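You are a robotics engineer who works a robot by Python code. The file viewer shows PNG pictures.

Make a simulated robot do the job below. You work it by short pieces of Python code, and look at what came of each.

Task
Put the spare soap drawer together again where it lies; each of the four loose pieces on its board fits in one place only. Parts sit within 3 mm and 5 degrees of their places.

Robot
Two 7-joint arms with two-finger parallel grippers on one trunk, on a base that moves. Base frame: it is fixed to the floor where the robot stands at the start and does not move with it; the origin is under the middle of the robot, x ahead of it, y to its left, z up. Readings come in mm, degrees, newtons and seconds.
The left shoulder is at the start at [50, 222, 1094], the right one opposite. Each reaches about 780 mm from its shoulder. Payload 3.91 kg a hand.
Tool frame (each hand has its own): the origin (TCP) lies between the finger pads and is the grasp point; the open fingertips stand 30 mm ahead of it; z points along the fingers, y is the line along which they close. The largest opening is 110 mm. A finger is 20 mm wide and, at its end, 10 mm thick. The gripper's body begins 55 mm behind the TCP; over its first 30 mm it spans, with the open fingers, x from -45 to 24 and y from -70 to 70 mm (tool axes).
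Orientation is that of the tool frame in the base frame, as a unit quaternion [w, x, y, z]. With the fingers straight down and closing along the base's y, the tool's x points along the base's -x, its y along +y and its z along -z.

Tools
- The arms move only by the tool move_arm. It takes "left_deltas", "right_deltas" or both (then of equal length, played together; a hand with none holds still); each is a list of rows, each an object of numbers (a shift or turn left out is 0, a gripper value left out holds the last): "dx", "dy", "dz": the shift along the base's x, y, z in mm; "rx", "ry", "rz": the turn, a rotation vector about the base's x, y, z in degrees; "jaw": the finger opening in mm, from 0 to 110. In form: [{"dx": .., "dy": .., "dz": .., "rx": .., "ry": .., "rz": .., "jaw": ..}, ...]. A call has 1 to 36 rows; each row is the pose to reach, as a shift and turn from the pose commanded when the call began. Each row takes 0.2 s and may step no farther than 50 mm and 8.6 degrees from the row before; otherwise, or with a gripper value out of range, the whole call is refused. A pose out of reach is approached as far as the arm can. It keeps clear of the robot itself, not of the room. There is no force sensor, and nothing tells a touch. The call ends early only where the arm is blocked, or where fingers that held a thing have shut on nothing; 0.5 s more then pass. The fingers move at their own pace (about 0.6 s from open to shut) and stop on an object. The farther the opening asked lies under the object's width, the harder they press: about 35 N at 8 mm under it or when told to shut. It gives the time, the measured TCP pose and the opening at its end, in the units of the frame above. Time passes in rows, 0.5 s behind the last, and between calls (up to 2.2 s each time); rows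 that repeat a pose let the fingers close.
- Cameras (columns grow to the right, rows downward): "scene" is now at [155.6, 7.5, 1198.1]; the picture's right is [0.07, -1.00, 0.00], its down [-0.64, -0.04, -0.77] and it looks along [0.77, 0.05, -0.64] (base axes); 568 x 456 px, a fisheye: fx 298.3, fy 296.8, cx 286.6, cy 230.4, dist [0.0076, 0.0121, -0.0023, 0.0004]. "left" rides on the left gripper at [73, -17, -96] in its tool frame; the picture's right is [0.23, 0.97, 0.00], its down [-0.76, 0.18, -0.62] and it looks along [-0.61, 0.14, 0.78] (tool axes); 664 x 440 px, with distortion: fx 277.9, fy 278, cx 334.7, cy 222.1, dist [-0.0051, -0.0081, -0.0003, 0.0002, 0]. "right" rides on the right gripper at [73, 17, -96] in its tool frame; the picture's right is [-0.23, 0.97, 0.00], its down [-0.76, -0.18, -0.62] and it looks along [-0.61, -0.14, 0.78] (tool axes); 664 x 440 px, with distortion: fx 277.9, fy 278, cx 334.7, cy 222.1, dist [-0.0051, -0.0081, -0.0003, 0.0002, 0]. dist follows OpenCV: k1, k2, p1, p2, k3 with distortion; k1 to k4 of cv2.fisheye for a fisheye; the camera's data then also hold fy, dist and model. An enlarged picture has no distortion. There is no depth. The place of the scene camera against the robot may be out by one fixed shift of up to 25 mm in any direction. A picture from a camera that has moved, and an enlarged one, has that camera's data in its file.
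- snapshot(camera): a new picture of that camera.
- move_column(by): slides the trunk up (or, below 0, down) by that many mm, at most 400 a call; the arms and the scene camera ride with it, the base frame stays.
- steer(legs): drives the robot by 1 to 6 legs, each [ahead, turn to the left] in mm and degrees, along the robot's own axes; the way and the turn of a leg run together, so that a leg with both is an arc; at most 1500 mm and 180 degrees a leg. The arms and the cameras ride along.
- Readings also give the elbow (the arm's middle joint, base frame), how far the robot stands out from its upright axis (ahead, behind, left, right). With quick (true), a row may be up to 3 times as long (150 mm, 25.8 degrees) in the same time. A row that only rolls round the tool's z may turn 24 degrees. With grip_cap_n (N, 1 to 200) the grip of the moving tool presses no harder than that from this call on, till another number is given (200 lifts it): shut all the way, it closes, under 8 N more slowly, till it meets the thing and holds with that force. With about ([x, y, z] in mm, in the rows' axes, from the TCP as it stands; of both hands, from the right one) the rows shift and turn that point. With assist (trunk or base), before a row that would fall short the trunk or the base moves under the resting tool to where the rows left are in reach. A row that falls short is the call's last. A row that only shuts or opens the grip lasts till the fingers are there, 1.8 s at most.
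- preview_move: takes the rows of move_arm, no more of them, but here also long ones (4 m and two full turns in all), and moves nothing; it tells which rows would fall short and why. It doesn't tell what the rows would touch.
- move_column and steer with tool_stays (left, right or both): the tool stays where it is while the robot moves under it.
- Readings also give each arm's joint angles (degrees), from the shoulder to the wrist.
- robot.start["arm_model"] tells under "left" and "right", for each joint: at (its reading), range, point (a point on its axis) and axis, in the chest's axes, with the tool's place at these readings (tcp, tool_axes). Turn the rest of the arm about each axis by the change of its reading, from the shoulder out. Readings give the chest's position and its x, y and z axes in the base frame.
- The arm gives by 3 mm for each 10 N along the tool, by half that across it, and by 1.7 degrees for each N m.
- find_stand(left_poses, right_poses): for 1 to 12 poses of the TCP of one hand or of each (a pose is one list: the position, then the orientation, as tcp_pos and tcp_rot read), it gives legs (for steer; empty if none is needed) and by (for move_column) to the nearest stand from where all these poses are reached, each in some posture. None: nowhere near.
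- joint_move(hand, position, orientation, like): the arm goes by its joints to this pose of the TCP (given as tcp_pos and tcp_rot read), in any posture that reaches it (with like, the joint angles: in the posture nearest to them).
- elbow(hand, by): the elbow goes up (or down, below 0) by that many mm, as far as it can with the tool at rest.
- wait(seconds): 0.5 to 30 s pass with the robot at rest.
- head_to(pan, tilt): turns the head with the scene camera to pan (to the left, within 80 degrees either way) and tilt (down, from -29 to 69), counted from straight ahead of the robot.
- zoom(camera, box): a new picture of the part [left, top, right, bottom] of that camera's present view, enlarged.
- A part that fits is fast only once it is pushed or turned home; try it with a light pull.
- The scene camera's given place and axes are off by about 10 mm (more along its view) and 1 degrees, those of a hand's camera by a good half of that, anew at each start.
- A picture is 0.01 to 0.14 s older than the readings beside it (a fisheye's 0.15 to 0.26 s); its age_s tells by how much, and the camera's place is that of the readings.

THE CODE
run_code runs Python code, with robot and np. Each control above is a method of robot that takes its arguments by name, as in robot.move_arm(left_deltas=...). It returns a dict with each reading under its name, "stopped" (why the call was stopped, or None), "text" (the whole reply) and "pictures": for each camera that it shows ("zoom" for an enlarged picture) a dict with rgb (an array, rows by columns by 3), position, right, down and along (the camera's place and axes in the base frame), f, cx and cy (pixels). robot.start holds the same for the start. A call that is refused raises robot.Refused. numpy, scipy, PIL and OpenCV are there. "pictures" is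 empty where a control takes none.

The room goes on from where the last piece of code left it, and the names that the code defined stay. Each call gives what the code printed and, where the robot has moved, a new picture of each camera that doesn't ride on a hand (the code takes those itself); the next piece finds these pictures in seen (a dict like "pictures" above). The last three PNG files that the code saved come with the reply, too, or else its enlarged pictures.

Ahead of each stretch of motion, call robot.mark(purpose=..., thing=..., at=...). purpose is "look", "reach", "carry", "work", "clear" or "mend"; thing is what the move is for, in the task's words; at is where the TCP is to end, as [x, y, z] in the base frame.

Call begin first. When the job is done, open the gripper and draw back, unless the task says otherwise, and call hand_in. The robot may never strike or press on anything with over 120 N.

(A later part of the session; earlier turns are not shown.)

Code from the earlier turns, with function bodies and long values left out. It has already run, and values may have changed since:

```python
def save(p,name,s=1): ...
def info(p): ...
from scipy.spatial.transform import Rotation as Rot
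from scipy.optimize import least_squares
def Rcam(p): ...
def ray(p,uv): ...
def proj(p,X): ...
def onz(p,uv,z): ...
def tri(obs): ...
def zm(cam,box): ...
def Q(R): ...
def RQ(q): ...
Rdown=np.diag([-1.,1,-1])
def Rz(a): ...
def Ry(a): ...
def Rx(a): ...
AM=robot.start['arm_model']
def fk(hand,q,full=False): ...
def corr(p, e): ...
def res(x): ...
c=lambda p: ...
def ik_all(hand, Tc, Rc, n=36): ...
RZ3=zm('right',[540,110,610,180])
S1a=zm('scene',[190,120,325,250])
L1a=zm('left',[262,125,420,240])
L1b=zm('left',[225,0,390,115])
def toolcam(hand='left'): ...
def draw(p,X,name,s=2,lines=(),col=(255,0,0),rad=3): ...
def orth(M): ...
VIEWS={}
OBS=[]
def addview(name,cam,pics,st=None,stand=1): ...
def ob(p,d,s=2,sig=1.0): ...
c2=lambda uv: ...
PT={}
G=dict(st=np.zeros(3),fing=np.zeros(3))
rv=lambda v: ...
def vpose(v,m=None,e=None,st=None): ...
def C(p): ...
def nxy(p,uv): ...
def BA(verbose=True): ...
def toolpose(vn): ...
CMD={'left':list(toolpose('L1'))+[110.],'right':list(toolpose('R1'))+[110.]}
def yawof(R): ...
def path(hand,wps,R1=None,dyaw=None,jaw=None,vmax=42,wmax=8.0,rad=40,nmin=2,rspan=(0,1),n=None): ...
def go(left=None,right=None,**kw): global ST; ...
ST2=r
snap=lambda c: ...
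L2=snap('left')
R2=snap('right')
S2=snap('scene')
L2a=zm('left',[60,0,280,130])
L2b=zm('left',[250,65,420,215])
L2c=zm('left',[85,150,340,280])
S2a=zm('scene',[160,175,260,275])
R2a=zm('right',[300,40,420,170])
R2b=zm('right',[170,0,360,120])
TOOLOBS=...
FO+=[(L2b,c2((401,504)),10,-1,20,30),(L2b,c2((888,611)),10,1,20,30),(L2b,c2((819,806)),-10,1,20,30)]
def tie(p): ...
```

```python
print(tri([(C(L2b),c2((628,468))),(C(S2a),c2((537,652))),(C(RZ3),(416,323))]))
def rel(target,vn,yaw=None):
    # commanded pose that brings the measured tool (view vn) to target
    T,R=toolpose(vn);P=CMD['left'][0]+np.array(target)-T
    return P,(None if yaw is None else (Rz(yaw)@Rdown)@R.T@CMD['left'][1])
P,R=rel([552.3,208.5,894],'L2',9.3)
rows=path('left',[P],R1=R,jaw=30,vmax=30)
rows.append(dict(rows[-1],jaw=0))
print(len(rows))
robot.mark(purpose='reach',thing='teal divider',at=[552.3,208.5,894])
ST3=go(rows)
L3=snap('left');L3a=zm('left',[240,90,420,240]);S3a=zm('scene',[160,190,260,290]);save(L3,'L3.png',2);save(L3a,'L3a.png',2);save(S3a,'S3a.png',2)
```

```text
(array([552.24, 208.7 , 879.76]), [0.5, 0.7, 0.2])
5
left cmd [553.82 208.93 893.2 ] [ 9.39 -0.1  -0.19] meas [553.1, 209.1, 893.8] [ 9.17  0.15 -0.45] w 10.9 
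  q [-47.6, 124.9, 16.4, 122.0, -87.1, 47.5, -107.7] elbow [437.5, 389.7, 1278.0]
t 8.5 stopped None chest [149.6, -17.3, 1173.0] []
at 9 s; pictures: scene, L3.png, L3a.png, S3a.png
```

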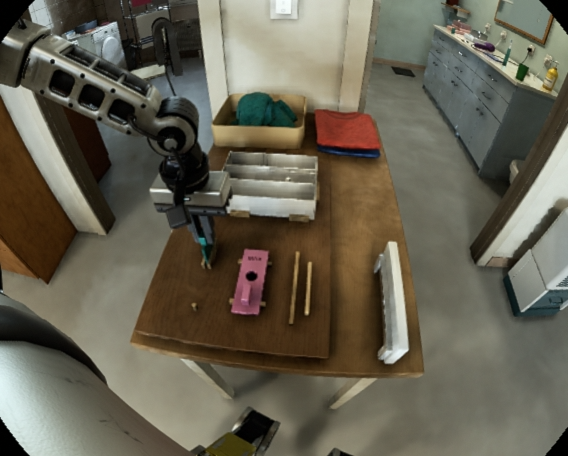

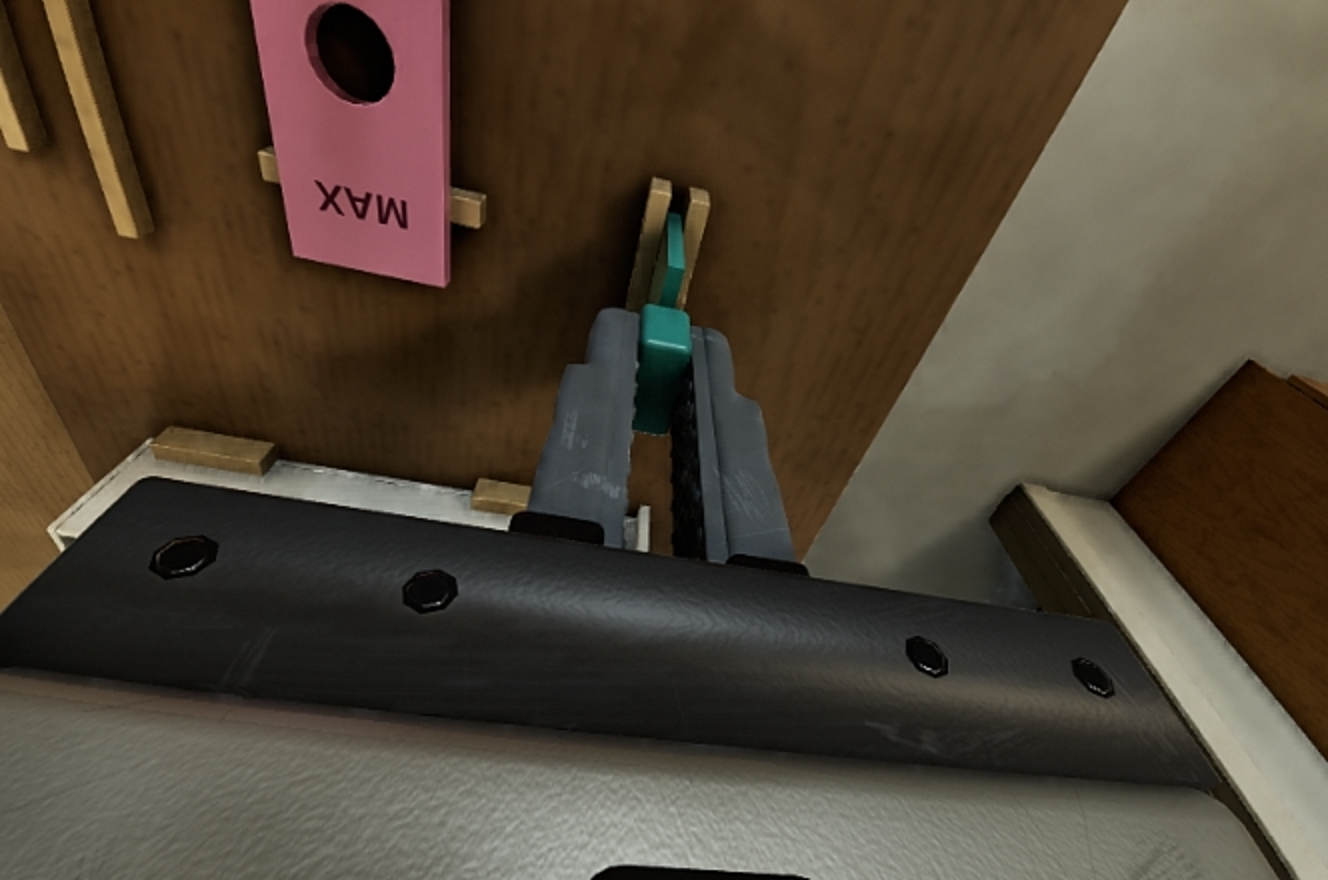

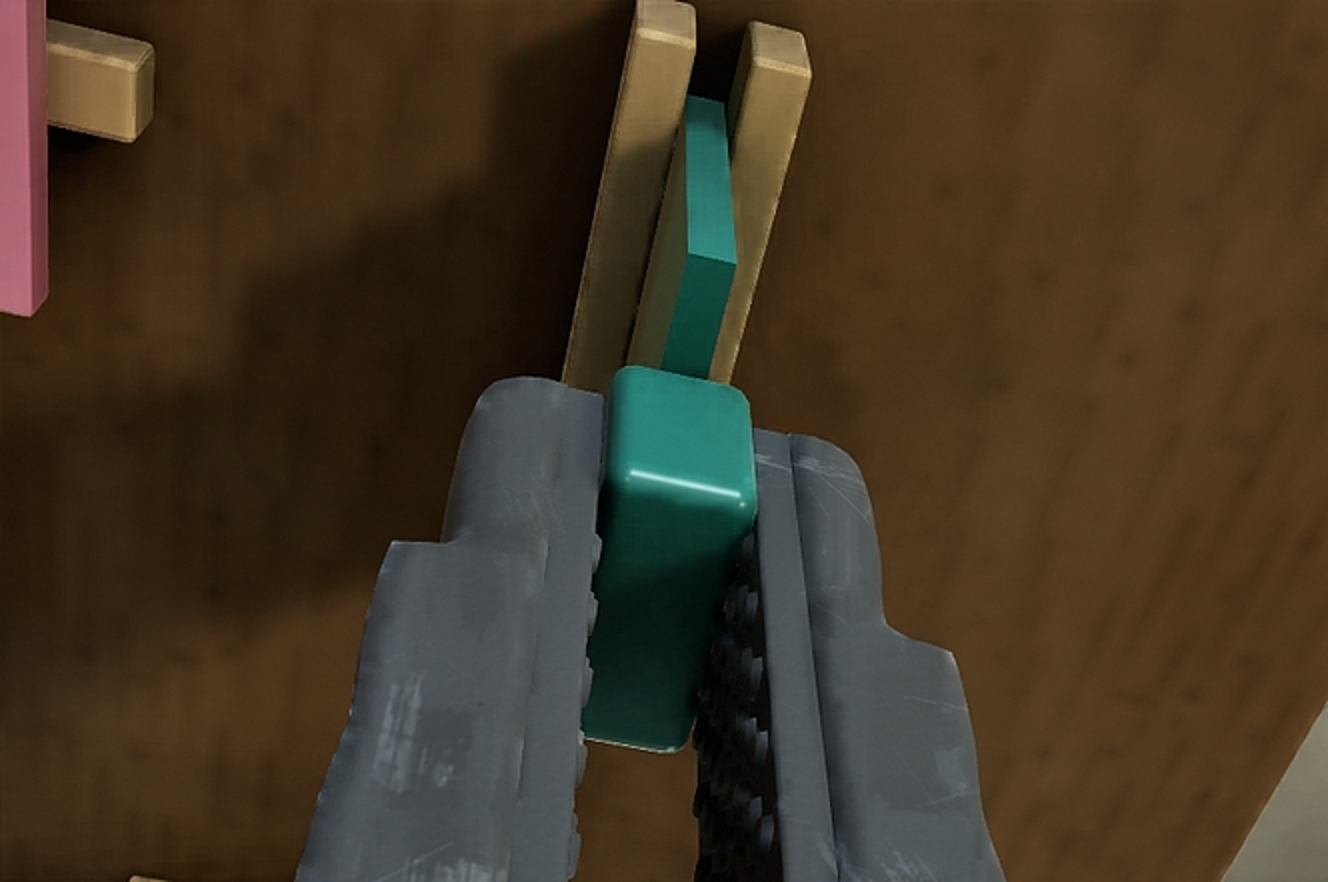

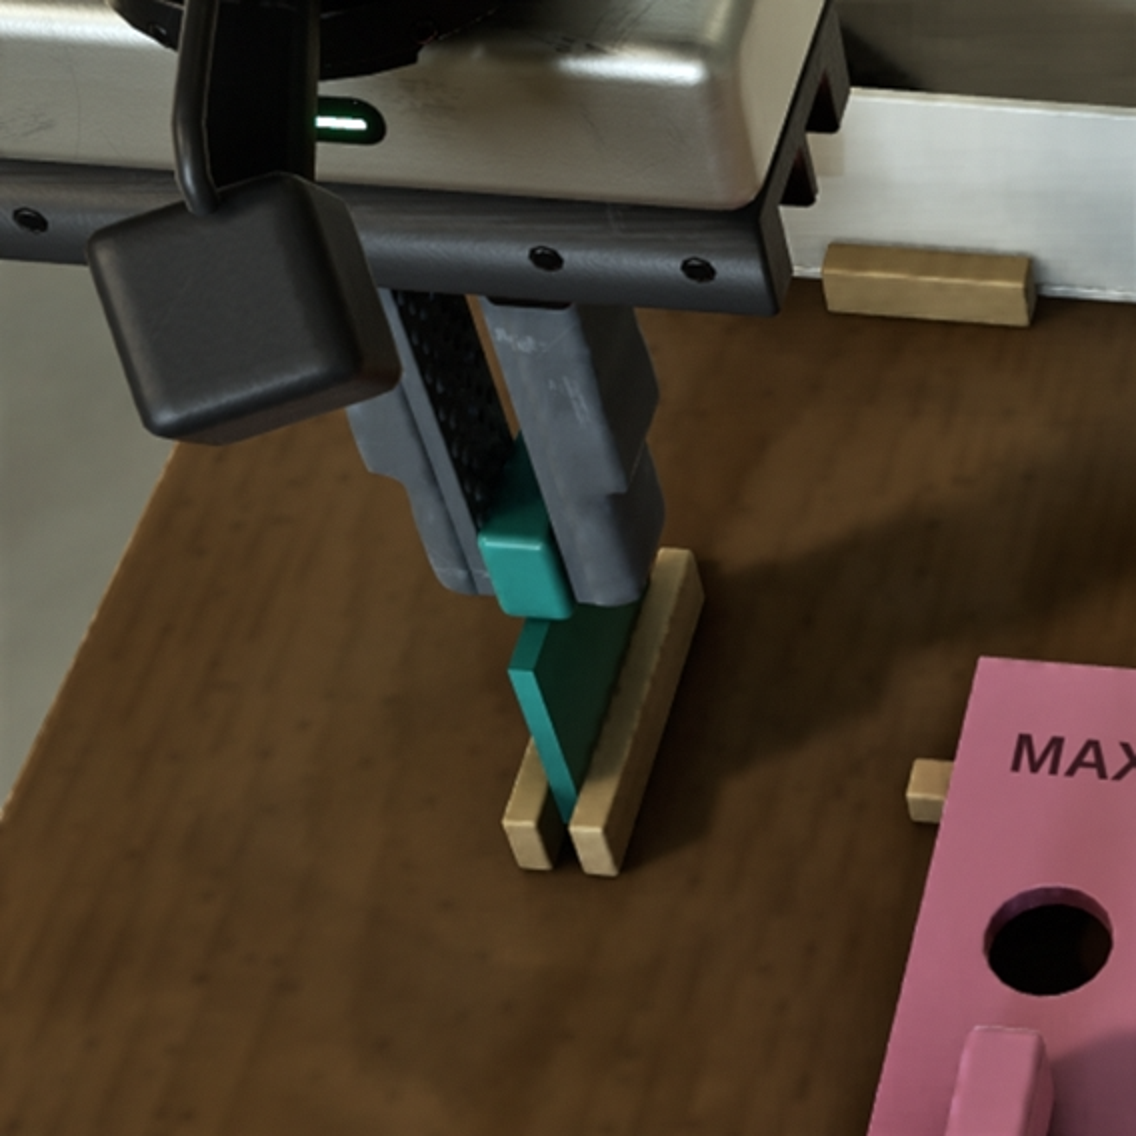

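```python
for k,(a_,b_) in dict(FL=((625,351),(720,754)),FR=((659,354),(682,758)),NL=((599,440),(703,636)),NR=((638,443),(663,641))).items():
    print(k,tri([(C(S1a),c2(a_)),(C(L1a),c2(b_))]),onz(C(L1a),c2(b_),863.3),onz(C(S1a),c2(a_),863.3))
L3b=zm('left',[0,0,260,170]);save(L3b,'L3b.png',2)
L3c=zm('left',[10,190,340,290]);save(L3c,'L3c.png',2)
```

```text
FL (array([814.15, 190.94, 863.18]), [0.3, 0.3]) [813.83 191.12 863.3 ] [814.28 190.74 863.3 ]
FR (array([814.77, 180.67, 863.91]), [0.1, 0.1]) [815.35 180.63 863.3 ] [815.49 181.01 863.3 ]
NL (array([773.71, 184.98, 863.11]), [0.2, 0.2]) [773.72 184.84 863.3 ] [773.29 185.   863.3 ]
NR (array([775.6 , 174.43, 862.88]), [0.2, 0.2]) [775.46 174.27 863.3 ] [774.86 174.36 863.3 ]
at 9 s; pictures: L3b.png, L3c.png
```

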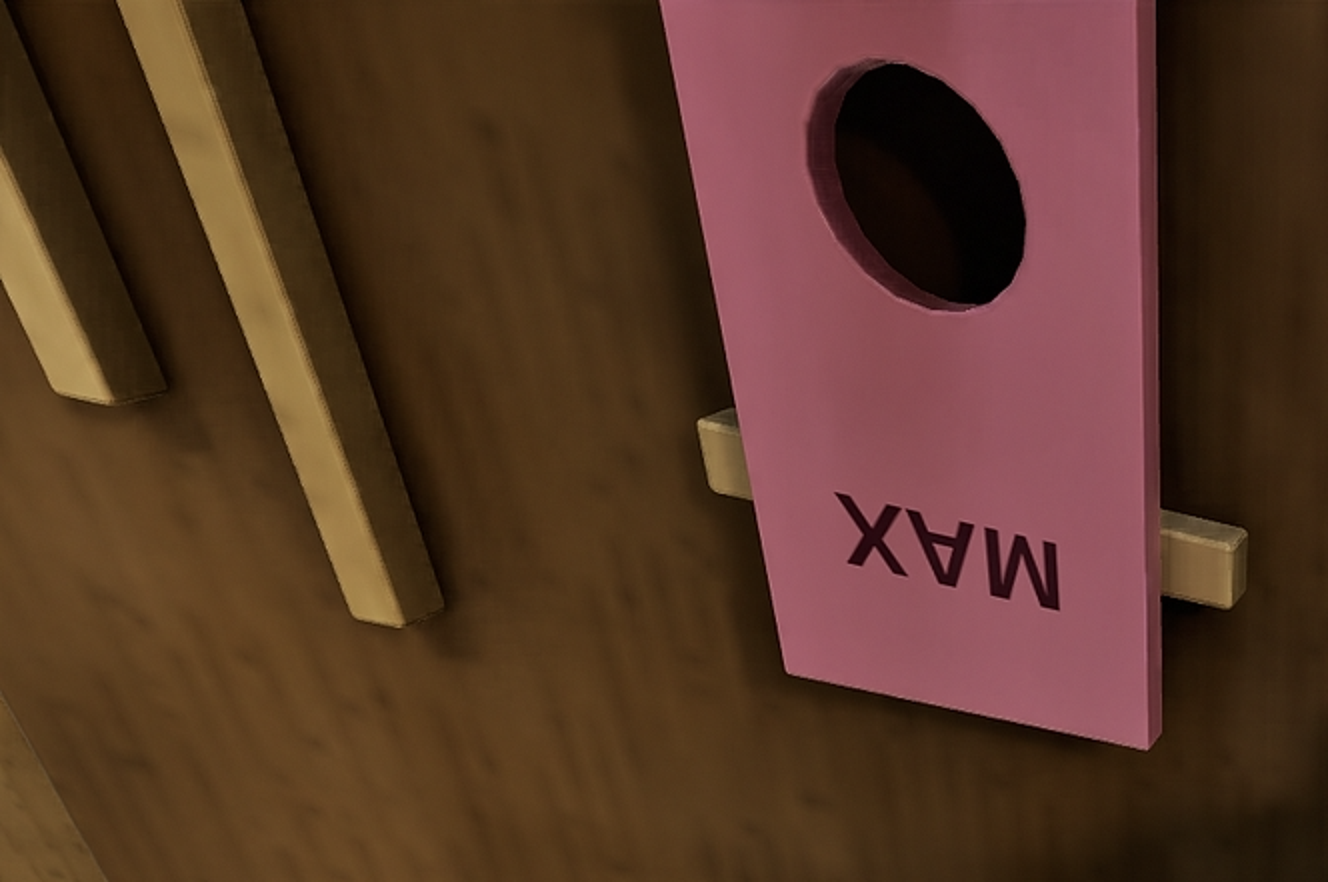

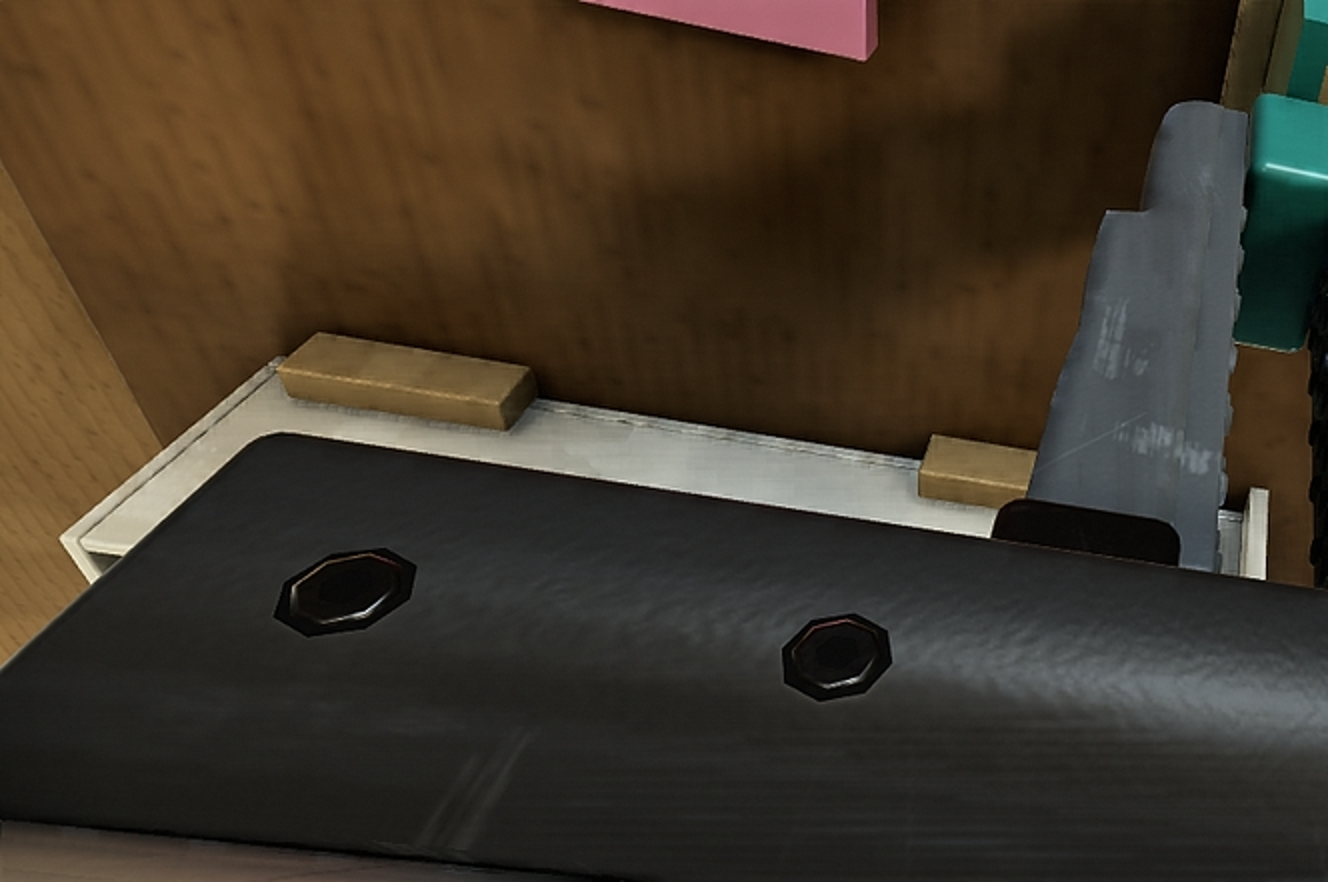

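```python
addview('L3','left',[L3,L3a,L3b,L3c],ST3)
ob(L3b,dict(pFL=(1149,751),pFR=(786,672),hole=(917,187),r1FL=(402,629),r1FR=(353,619),r2FL=(111,405),r2FR=(54,392)),2,1.5)
ob(L3c,dict(dNR=(59,539),wbL=(1268,491),wbR=(1250,488),b1bR=(932,434),b1tR=(919,469),b2bL=(530,367),b2bR=(320,332),b2tL=(498,401),b2tR=(277,366)))
BA(False);print(VIEWS['L3']['e'],toolpose('L3')[0],yawof(toolpose('L3')[1]),PT['w3L'],PT['pipe'])
rows=path('left',[CMD['left'][0]+[0,0,75],[795.3,183,968],[795.3,183,951]],R1=Rz(9.4)@Rdown,rspan=(.2,.9),rad=45)
print(len(rows))
robot.mark(purpose='carry',thing='teal divider',at=[794.6,182.8,896.5])
ST4=go(rows)
L4=snap('left');L4a=zm('left',[270,60,400,190]);S4a=zm('scene',[235,115,305,185]);save(L4,'L4.png',2);save(L4a,'L4a.png',2);save(S4a,'S4a.png',2)
```

```text
[-0.53  0.01 -0.31  0.02  0.02 -0.02] [552.66 209.33 893.76] [ 9.2   0.1  -0.37] [756.3  256.86 863.67] [754.73 115.58 854.36]
10
left cmd [795.3 183.  951. ] [9.4 0.  0. ] meas [763.8, 185.4, 967.2] [ 9.18  0.03 -0.34] w 10.9 
  q [-66.4, 146.7, 36.0, 64.0, -51.4, 66.1, -145.6] elbow [515.5, 287.1, 1260.3]
t 10.8 stopped None chest [149.7, -17.2, 1173.5] []
at 11 s; pictures: scene, L4.png, L4a.png, S4a.png
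```

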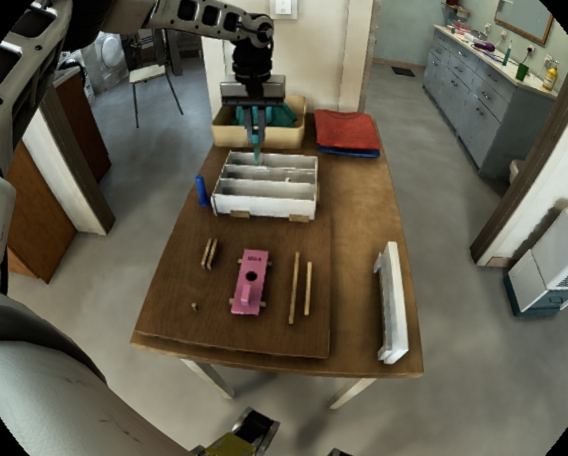

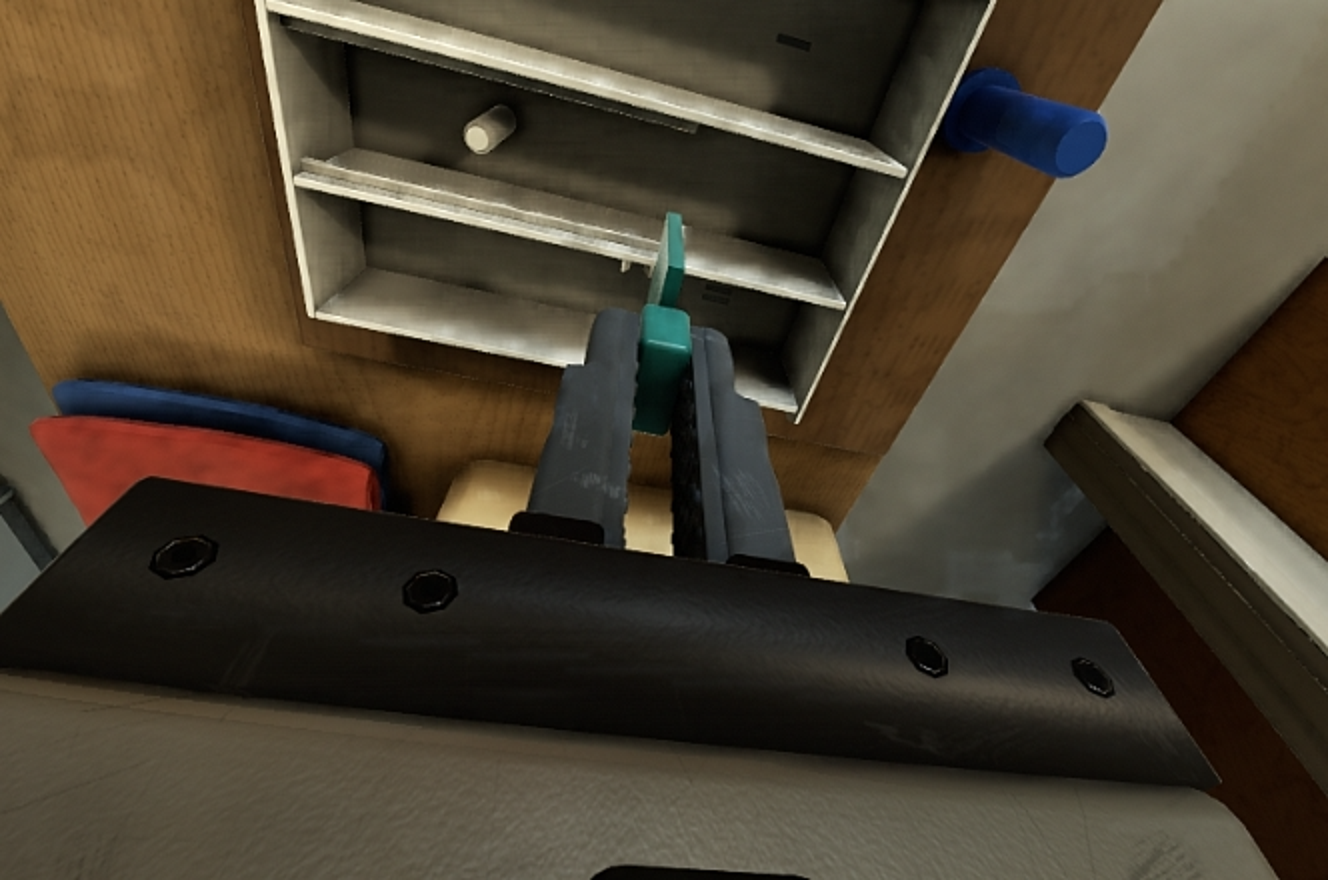

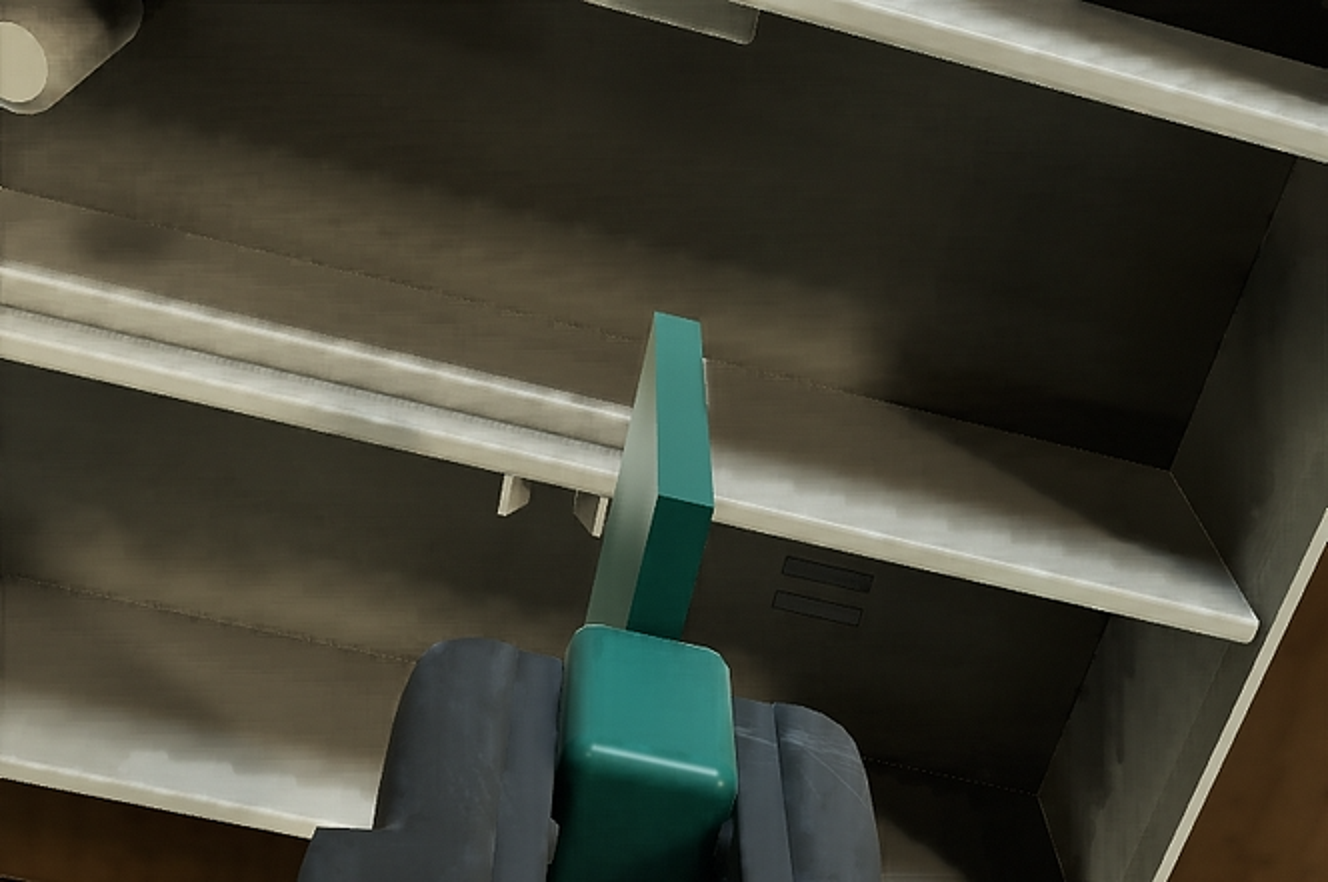

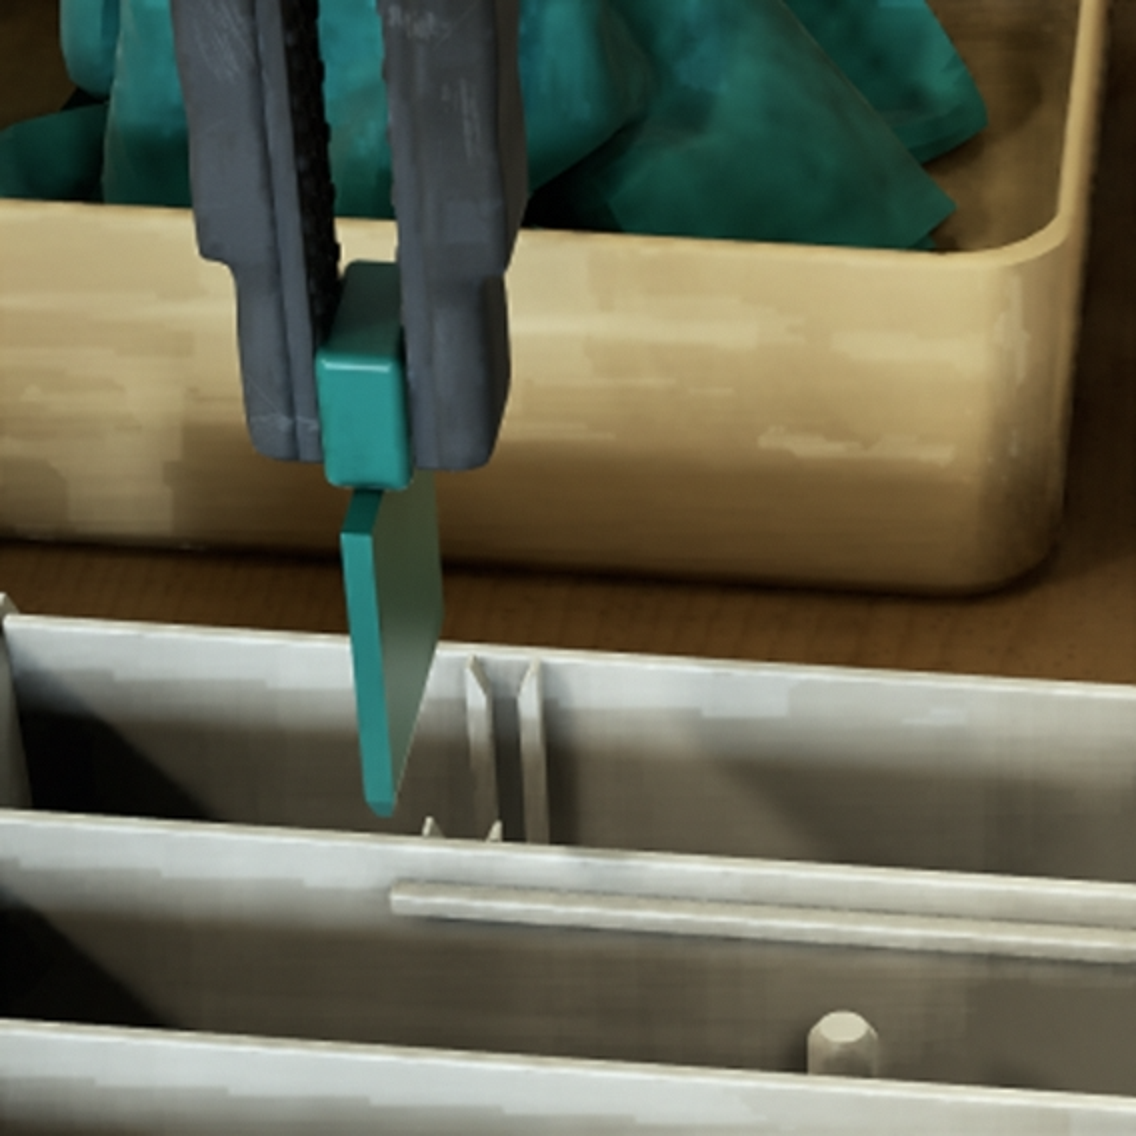

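```python
print(ST4['text'])
def chest(st): return np.array(st['chest position']),orth(np.array(st['chest axes']).T)
def ikq(Tw,Rw,q0,B,Rb,hand='left',bounds=None):
    lo,hi=np.array(AM[hand]['range']).T
    mid=(lo+hi)/2;Tc=Rb.T@(np.array(Tw)-B);Rc=Rb.T@Rw
    def f(q):
        T,R=fk(hand,q); m=np.minimum(q-lo,hi-q)
        return np.r_[(T-Tc)*3,Rot.from_matrix(R@Rc.T).as_rotvec()*1000,np.exp(-m/8)]
    s=least_squares(f,q0,max_nfev=80);q=s.x
    return q,np.minimum(q-lo,hi-q),np.linalg.norm(f(q)[:6])/3
B,Rb=chest(ST4);qA=np.array(ST4['left_joint angles'])
poses={'tealhi':([795,183,960],9.4),'tealplace':([795,183,892],9.4),'bluepick':([682,283,895],9.4),'blueplace':([755,115,895],9.4),
'panelpick':([529,-117,880],8),'panelhi':([529,-117,970],8),'panelplace':([728,270,895],189.4),'pinkpick':([482,111,860],189.5),'pinkhi':([482,111,930],189.5),'pinkplace':([748,156,892],99.4)}
for dz in (0,-80,-160):
    print('branch A dz',dz)
    for k,(p,y) in poses.items():
        q0=qA.copy();q0[6]+=y-9
        q,m,e=ikq(p,Rz(y)@Rdown,q0,B+[0,0,dz],Rb);print('  ',k,q.round(0),round(m.min(),1),round(e,1))
print('branch B')
for k,(p,y) in poses.items():
    q,m,e=ikq(p,Rz(y)@Rdown,np.array([90,35,-90,70,-90,90,-150+y]),B,Rb);print('  ',k,q.round(0),round(m.min(),1),round(e,1))
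```

```text
t: 10.8
left_tcp_pos: [763.8, 185.4, 967.2]
left_tcp_rot: [0.0, -0.08, 0.997, -0.003]
left_width: 10.9
left_joint angles: [-66.4, 146.7, 36.0, 64.0, -51.4, 66.1, -145.6]
left_elbow: [515.5, 287.1, 1260.3]
left hand out of reach, approached as far as the arm can: row 9 (row 9: joint 1, 2 at its end (1 is at the shoulder); short by 32.0 mm and 0.0 degrees)
right_tcp_pos: [528.7, -318.6, 1149.6]
right_tcp_rot: [0.098, -0.03, 0.895, 0.434]
right_width: 110.3
right_joint angles: [79.8, 62.9, -59.1, 94.8, -48.0, 83.0, -160.0]
right_elbow: [241.2, -529.5, 1158.3]
left joints allow a turn about the tool's z of: [20.0, -310.0]
trunk travel left (down, up): [-416.0, 67.0]
robot x, y, heading: [150.5, -14.4, -12.7]
stands out: [604.0, 293.0, 447.0, 547.0]
chest position: [149.7, -17.2, 1173.5]
chest axes: [[0.9756, -0.2195, -0.0001], [0.2195, 0.9756, -0.0001], [0.0001, 0.0001, 1.0]]
head pan, tilt: [27.9, 50.1]
branch A dz 0
   tealhi [ -72.  152.   35.   50.  -45.   69. -152.] -6.3 0.0
   tealplace [ -79.  157.   25.   46.  -34.   61. -157.] -13.0 0.2
   bluepick [ -57.  134.   15.   87.  -55.   47. -147.] 9.4 0.0
   blueplace [ -75.  156.   37.   63.  -51.   58. -138.] -9.4 0.1
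   panelpick [-87. 171.  67.  94. -88.  67. -75.] -24.2 1.4
   panelhi [-81. 168.  77.  98. -82.  78. -75.] -20.9 0.6
   panelplace [-64. 141.  17.  73. -43.  50.  25.] 1.8 0.0
   pinkpick [ -64.  144.   29.  132. -105.   43.  113.] 1.7 0.0
   pinkhi [-54. 135.  36. 137. -91.  54. 102.] 7.2 0.0
   pinkplace [-72. 152.  31.  67. -49.  54. -51.] -6.2 0.0
branch A dz -80
   tealhi [ -68.  150.   47.   48.  -55.   82. -150.] -2.6 0.0
   tealplace [ -71.  152.   37.   50.  -47.   71. -152.] -5.4 0.0
   bluepick [ -47.  126.   23.   89.  -63.   64. -144.] 19.2 0.0
   blueplace [ -69.  151.   46.   66.  -58.   70. -134.] -3.7 0.0
   panelpick [-81. 168.  76.  98. -83.  77. -75.] -21.2 0.6
   panelhi [-75. 167.  86.  96. -76.  88. -77.] -20.1 0.5
   panelplace [-55. 135.  26.  75. -54.  64.  30.] 10.7 0.0
   pinkpick [-53. 134.  37. 137. -89.  56. 101.] 6.8 0.0
   pinkhi [-45. 128.  47. 138. -75.  68.  94.] 6.3 0.0
   pinkplace [-65. 146.  40.  70. -56.  67. -48.] 0.7 0.0
branch A dz -160
   tealhi [ -67.  151.   62.   40.  -65.   96. -151.] -3.7 0.0
   tealplace [ -67.  149.   49.   48.  -56.   84. -150.] -2.5 0.0
   bluepick [ -41.  123.   33.   88.  -65.   79. -143.] 24.4 0.0
   blueplace [ -65.  148.   56.   64.  -62.   82. -134.] -1.5 0.0
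   panelpick [-76. 167.  85.  97. -77.  87. -77.] -20.1 0.5
   panelhi [-67. 168.  90.  91. -67.  94. -80.] -20.9 0.6
   panelplace [-50. 131.  36.  74. -59.  78.  32.] 15.5 0.0
   pinkpick [-44. 127.  48. 137. -73.  70.  94.] 6.6 0.0
   pinkhi [-39. 125.  59. 133. -61.  82.  90.] 10.8 0.0
   pinkplace [-61. 144.  50.  69. -60.  80. -47.] 3.5 0.0
branch B
   tealhi [  94.   36. -105.   50.  -80.   82. -145.] 26.8 0.0
   tealplace [  81.   34.  -92.   46.  -90.   80. -147.] 25.5 0.0
   bluepick [  87.   67. -102.   87.  -90.   75. -138.] 34.4 0.0
   blueplace [  86.   35. -101.   63.  -87.   77. -130.] 38.3 0.0
   panelpick [  85.   11. -103.   94.  -97.   76.  -75.] 34.3 0.0
   panelhi [ 101.   12. -104.   98.  -81.   77.  -76.] 34.6 0.0
   panelplace [  87.   57. -103.   73.  -87.   75.   37.] 40.1 0.0
   pinkpick [  76.   58. -104.  132. -113.   76.  100.] 12.3 0.0
   pinkhi [  94.   60. -107.  137.  -99.   79.  100.] 7.2 0.0
   pinkplace [ 83.  42. -97.  67. -90.  78. -42.] 37.3 0.0
at 11 s; pictures: none, as the robot has not moved
```

```python
L4b=zm('left',[120,0,370,190]);L4c=zm('left',[370,20,570,220]);save(L4b,'L4b.png',2);save(L4c,'L4c.png',2)
R4a=zm('right',[320,70,430,160]);save(R4a,'R4a.png',2)
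def simjm(qa,qb):
    out=[]
    Ta=B+Rb@fk('left',qa)[0];Tb=B+Rb@fk('left',qb)[0]
    for t in np.linspace(0,1,21):
        T,R=fk('left',qa+(qb-qa)*t);T=B+Rb@T;R=Rb@R
        d=Tb-Ta;s=np.clip((T-Ta)@d/max(d@d,1e-6),0,1)
        out.append(np.r_[T,np.linalg.norm(T-Ta-s*d),np.degrees(np.arccos(-R[2,2]))])
    return np.array(out)
for S_,E_ in (([764,185,1040],[795,183,1040]),([700,240,1040],[795,183,1040]),([660,270,1040],[795,183,1040]),([620,300,1040],[795,183,1040]),([660,270,1040],[700,240,1040])):
    qa=ikq(S_,Rz(9.4)@Rdown,qA,B,Rb)[0];qb=ikq(E_,Rz(9.4)@Rdown,np.array([90,35,-90,70,-90,90,-140]),B,Rb)[0]
    o=simjm(qa,qb);print(S_,E_,qa.round(0),qb.round(0),'dev',o[:,3].max().round(),'zmin',o[:,2].min().round(),'zmax',o[:,2].max().round(),'tilt',o[:,4].max().round(),o[8,:3].round())
print(robot.preview_move(left_deltas=[dict(dx=31,dy=-2.5,dz=0),dict(dx=31,dy=-2.5,dz=-72)])['text'])
```

```text
code27:10: RuntimeWarning: invalid value encountered in arccos
  out.append(np.r_[T,np.linalg.norm(T-Ta-s*d),np.degrees(np.arccos(-R[2,2]))])
[764, 185, 1040] [795, 183, 1040] [ -62.  144.   45.   63.  -57.   78. -143.] [ 105.   34. -113.   48.  -71.   88. -147.] dev 416.0 zmin 867.0 zmax 1124.0 tilt nan [ 607.  569. 1013.]
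[700, 240, 1040] [795, 183, 1040] [ -48.  130.   36.   85.  -62.   75. -139.] [ 105.   34. -113.   48.  -71.   88. -147.] dev 260.0 zmin 872.0 zmax 1064.0 tilt nan [622. 473. 954.]
[660, 270, 1040] [795, 183, 1040] [ -39.  121.   31.   95.  -67.   77. -138.] [ 105.   34. -113.   48.  -71.   88. -147.] dev 183.0 zmin 879.0 zmax 1045.0 tilt nan [625. 414. 934.]
[620, 300, 1040] [795, 183, 1040] [ -25.  112.   21.  104.  -72.   80. -137.] [ 105.   34. -113.   48.  -71.   88. -147.] dev 150.0 zmin 890.0 zmax 1040.0 tilt nan [628. 357. 925.]
[660, 270, 1040] [700, 240, 1040] [ -39.  121.   31.   95.  -67.   77. -138.] [ 115.   59. -116.   85.  -77.   87. -135.] dev 143.0 zmin 956.0 zmax 1051.0 tilt nan [611. 395. 993.]
left hand would fall short: row 1, 2 (row 1: joint 1, 2 at its end (1 is at the shoulder); short by 30.0 mm and 0.0 degrees; another posture of the arm reaches the last pose; with assist the robot looks for a place from which the rows are in reach)
at 11 s; pictures: scene, L4b.png, L4c.png, R4a.png
```

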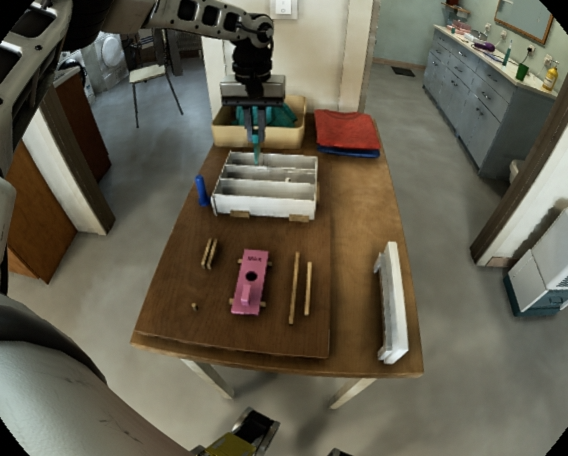

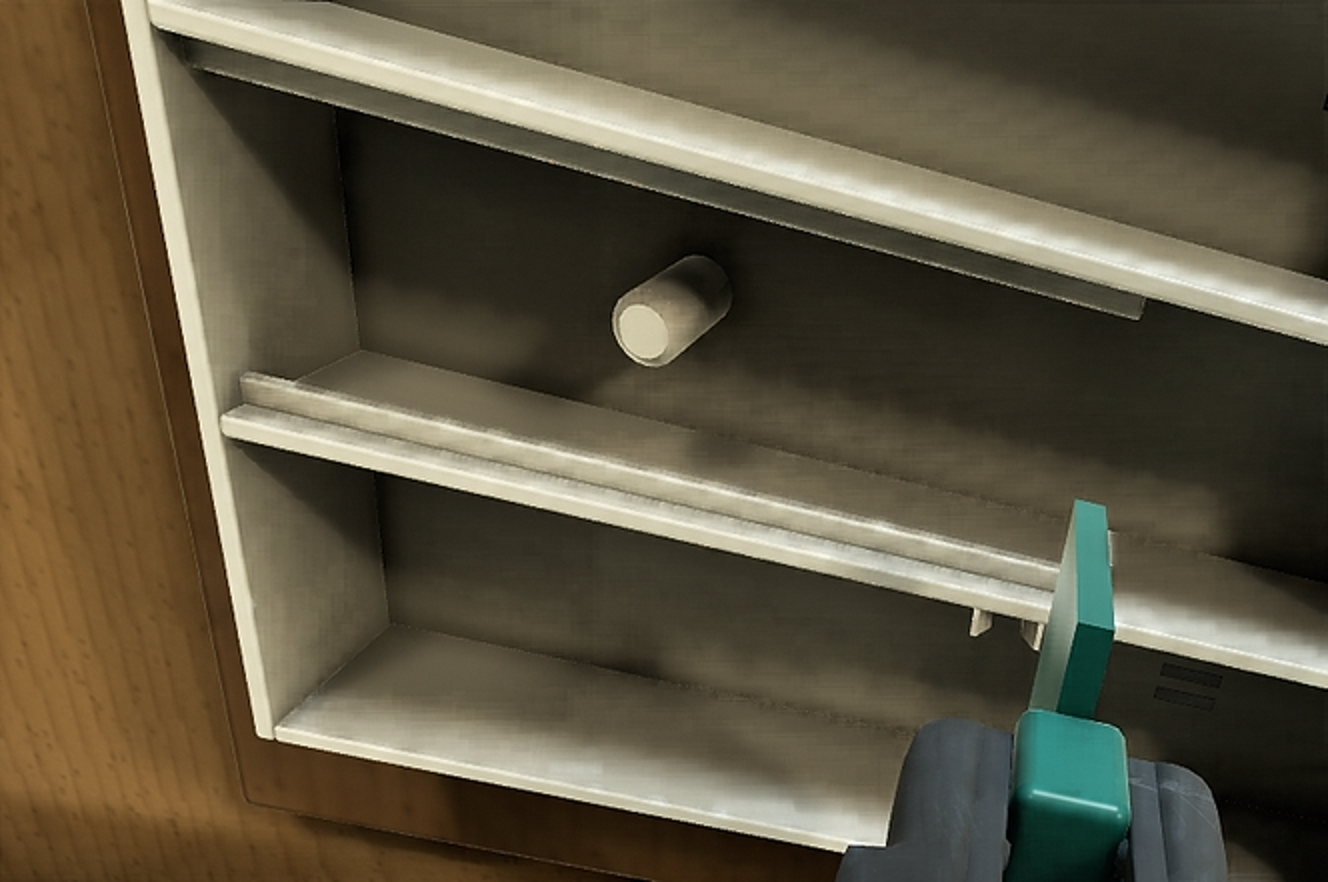

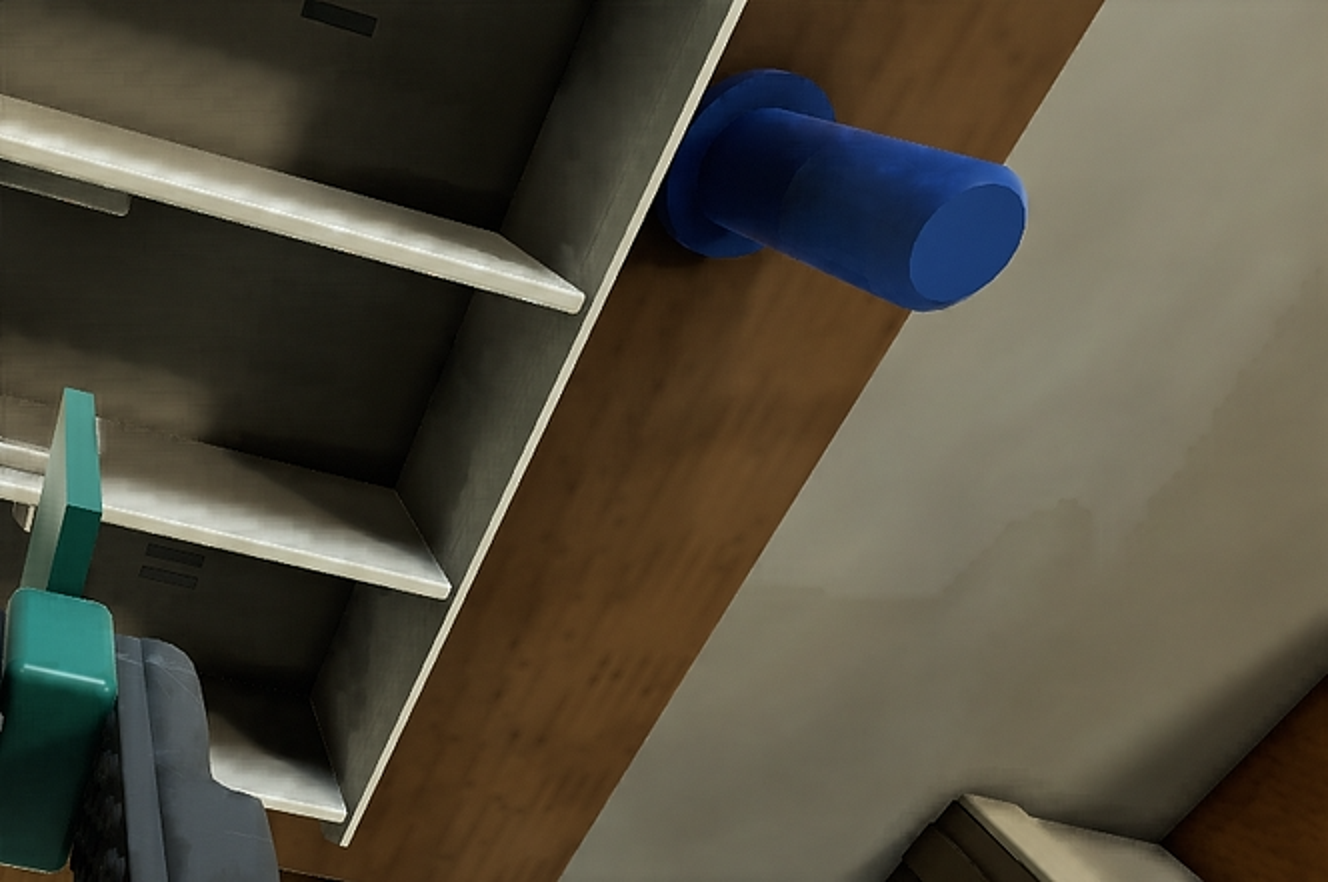

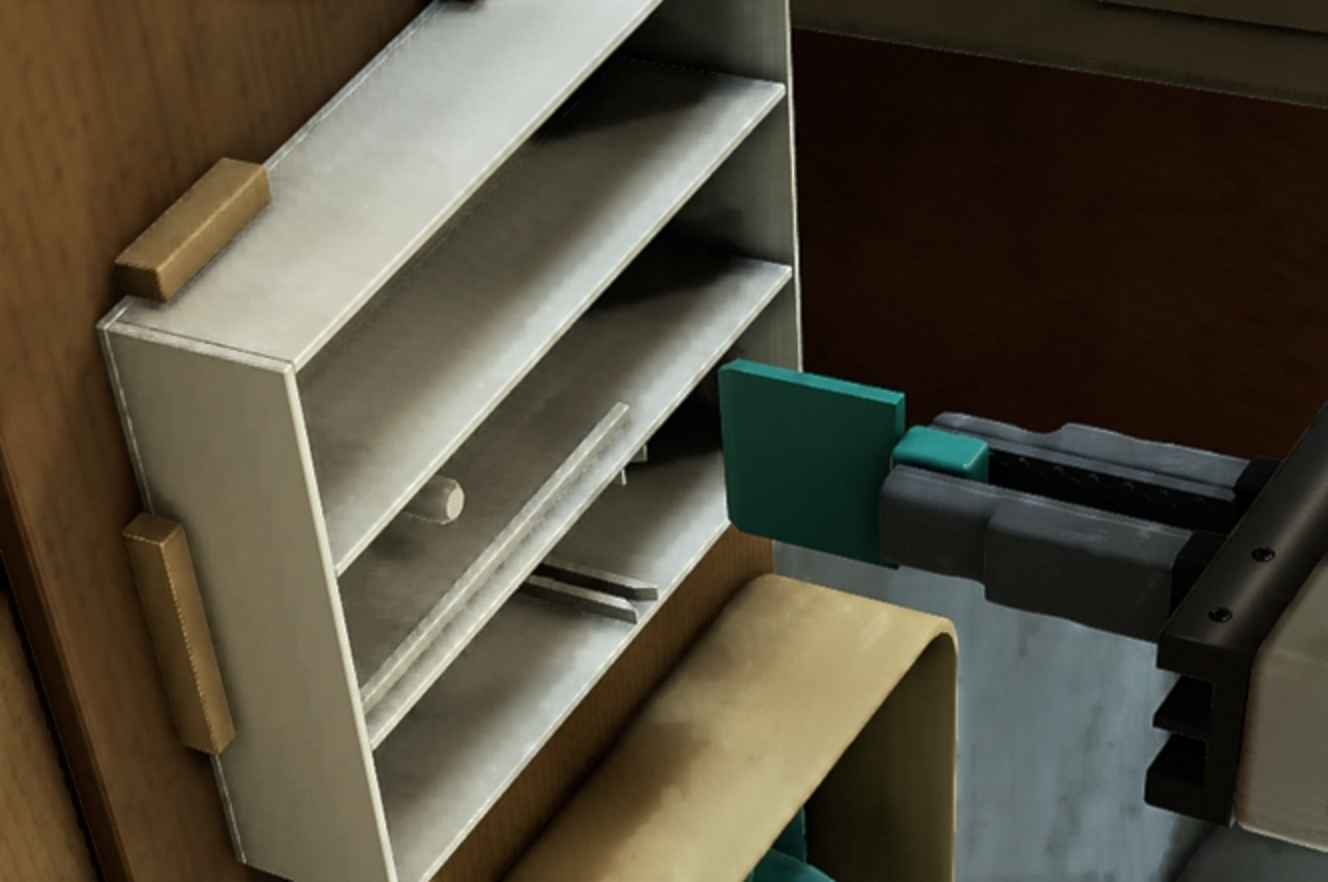

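```python
addview('L4','left',[L4,L4a,L4b,L4c],ST4)
ob(L4b,dict(w2R=(151,12),w3R=(222,426),dFR=(258,737),pipe=(643,331)),2,1.3)
ob(L4c,dict(w2L=(582,305),w3L=(448,593),w4L=(344,816),blue=(967,242)),2,1.3)
ob(L4a,dict(ribNR=(501,515),ribNL=(597,536)),2,1.5)
ob(L1a,dict(ribNR=(663,641),ribNL=(703,636)));ob(S1a,dict(ribNL=(599,440),ribNR=(638,443)))
BA()
for k in ('w2L','w3L','w4L','w2R','w3R','dFR','pipe','blue','ribNL','ribNR','wbL'):print(k,PT[k],G['sd'][k])
CMD['left'][0],CMD['left'][1]=toolpose('L4')[0],Rz(9.4)@Rdown
def simjm(qa,qb):
    out=[]
    Ta=B+Rb@fk('left',qa)[0];Tb=B+Rb@fk('left',qb)[0]
    for t in np.linspace(0,1,21):
        T,R=fk('left',qa+(qb-qa)*t);T=B+Rb@T;R=Rb@R
        d=Tb-Ta;s=np.clip((T-Ta)@d/max(d@d,1e-6),0,1)
        out.append(np.r_[T,np.linalg.norm(T-Ta-s*d),np.degrees(np.arccos(min(1,-R[2,2])))])
    return np.array(out)
cands=[[x,y,z] for x,y in ((730,215),(700,240),(660,270),(620,300),(580,330)) for z in (1010,1060,1110)]
QA={tuple(p):ikq(p,Rz(9.4)@Rdown,qA,B,Rb)[0] for p in cands};QB={tuple(p):ikq(p,Rz(9.4)@Rdown,np.array([100,50,-100,80,-90,90,-140]),B,Rb)[0] for p in cands}
out=[]
for S_ in QA:
    for E_ in QB:
        o=simjm(QA[S_],QB[E_]);sink=min(S_[2],E_[2])-o[:,2].min()
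        L=np.linalg.norm(np.array(S_)-CMD['left'][0])+np.linalg.norm(np.diff(o[:,:3],axis=0),axis=1).sum()+np.linalg.norm(np.array(E_)-[795,183,951])
        if o[:,3].max()<185 and sink<42: out.append((round(L),S_,E_,round(o[:,3].max()),round(sink),round(o[:,4].max())))
for x in sorted(out)[:12]:print(x)
```

```text
cost 79.08539915537882 rms 0.5249198086881594 
mount [[ 1.69  4.98  0.16  0.59  0.69 -0.1 ]
 [ 2.1   2.73  3.52 -0.06  0.52 -0.09]
 [-1.99 -2.99  9.89  0.14  0.08  0.73]] 
st [-0.54 -0.36  0.04] fing [ 0.25 -0.18  0.55] 
fres [-0.09 -0.04 -0.06  0.17  0.99  0.44  0.   -0.35  0.63  0.41  0.07  0.43  1.22 -0.41  0.36 -0.23  0.38  0.22  0.19 -0.25 -0.06 -0.1  -0.82 -4.44
  0.72] tool [ 0.19 -0.01  0.98  0.25 -0.44  1.16]
S0 [-1.57 -0.76  0.07  0.07  0.05  0.04]
L0 [ 0.    0.02 -0.12 -0.    0.02  0.  ]
R0 [-0.   -0.02 -0.13 -0.02  0.01 -0.01]
S1 [ 0.5   0.14  0.11 -0.02 -0.03 -0.12]
L1 [ 0.13 -0.18  0.56 -0.03 -0.03  0.01]
R1 [ 0.18  0.19  0.21  0.06 -0.04 -0.  ]
L2 [ 0.29  0.19  0.31  0.   -0.    0.02]
R2 [-0.08 -0.02 -0.3  -0.03  0.01  0.01]
S2 [ 0.04  0.25 -0.56 -0.07 -0.08  0.07]
L3 [-0.43  0.15 -0.29  0.03  0.02 -0.01]
L4 [-0.12 -0.34 -0.14 -0.01  0.01 -0.01]
bad [('dNR', 'S1', [0.2, 3.2]), ('b1tL', 'R1', [3.8, 0.8]), ('pNL', 'L0', [-1.4, 2.2]), ('dNR', 'R0', [-0.4, 2.2]), ('dFR', 'S2', [2.2, -0.3])]
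w2L [709.31 249.52 863.75] [0.61 0.53 0.76]
w3L [756.56 257.34 863.66] [0.7  0.6  0.77]
w4L [805.24 265.49 863.72] [0.82 0.67 0.79]
w2R [741.22  56.49 863.79] [0.67 0.52 0.74]
w3R [788.75  64.11 863.69] [0.74 0.55 0.76]
dFR [839.26  69.37 863.54] [0.86 0.6  0.78]
pipe [755.41 116.03 854.11] [0.7  0.5  0.83]
blue [682.24 282.99 883.68] [0.57 0.55 0.76]
ribNL [774.53 185.36 863.45] [0.88 0.55 1.26]
ribNR [776.46 174.9  863.19] [0.88 0.54 1.25]
wbL [650.11 244.06 814.28] [0.61 0.51 0.8 ]
(508, (580, 330, 1010), (580, 330, 1010), 1, 0, 0)
(524, (620, 300, 1010), (580, 330, 1010), 15, 0, 1)
(544, (580, 330, 1010), (620, 300, 1010), 27, 22, 6)
(548, (660, 270, 1010), (580, 330, 1010), 34, 0, 2)
(564, (620, 300, 1060), (580, 330, 1010), 23, 0, 1)
(572, (580, 330, 1010), (580, 330, 1060), 5, 0, 1)
(573, (580, 330, 1060), (580, 330, 1010), 7, 0, 0)
(576, (580, 330, 1010), (660, 270, 1010), 50, 42, 12)
(582, (700, 240, 1010), (580, 330, 1010), 57, 0, 4)
(586, (660, 270, 1060), (580, 330, 1010), 43, 0, 2)
(588, (580, 330, 1010), (620, 300, 1060), 36, 7, 8)
(602, (620, 300, 1010), (620, 300, 1010), 77, 33, 9)
at 11 s; pictures: none, as the robot has not moved
```

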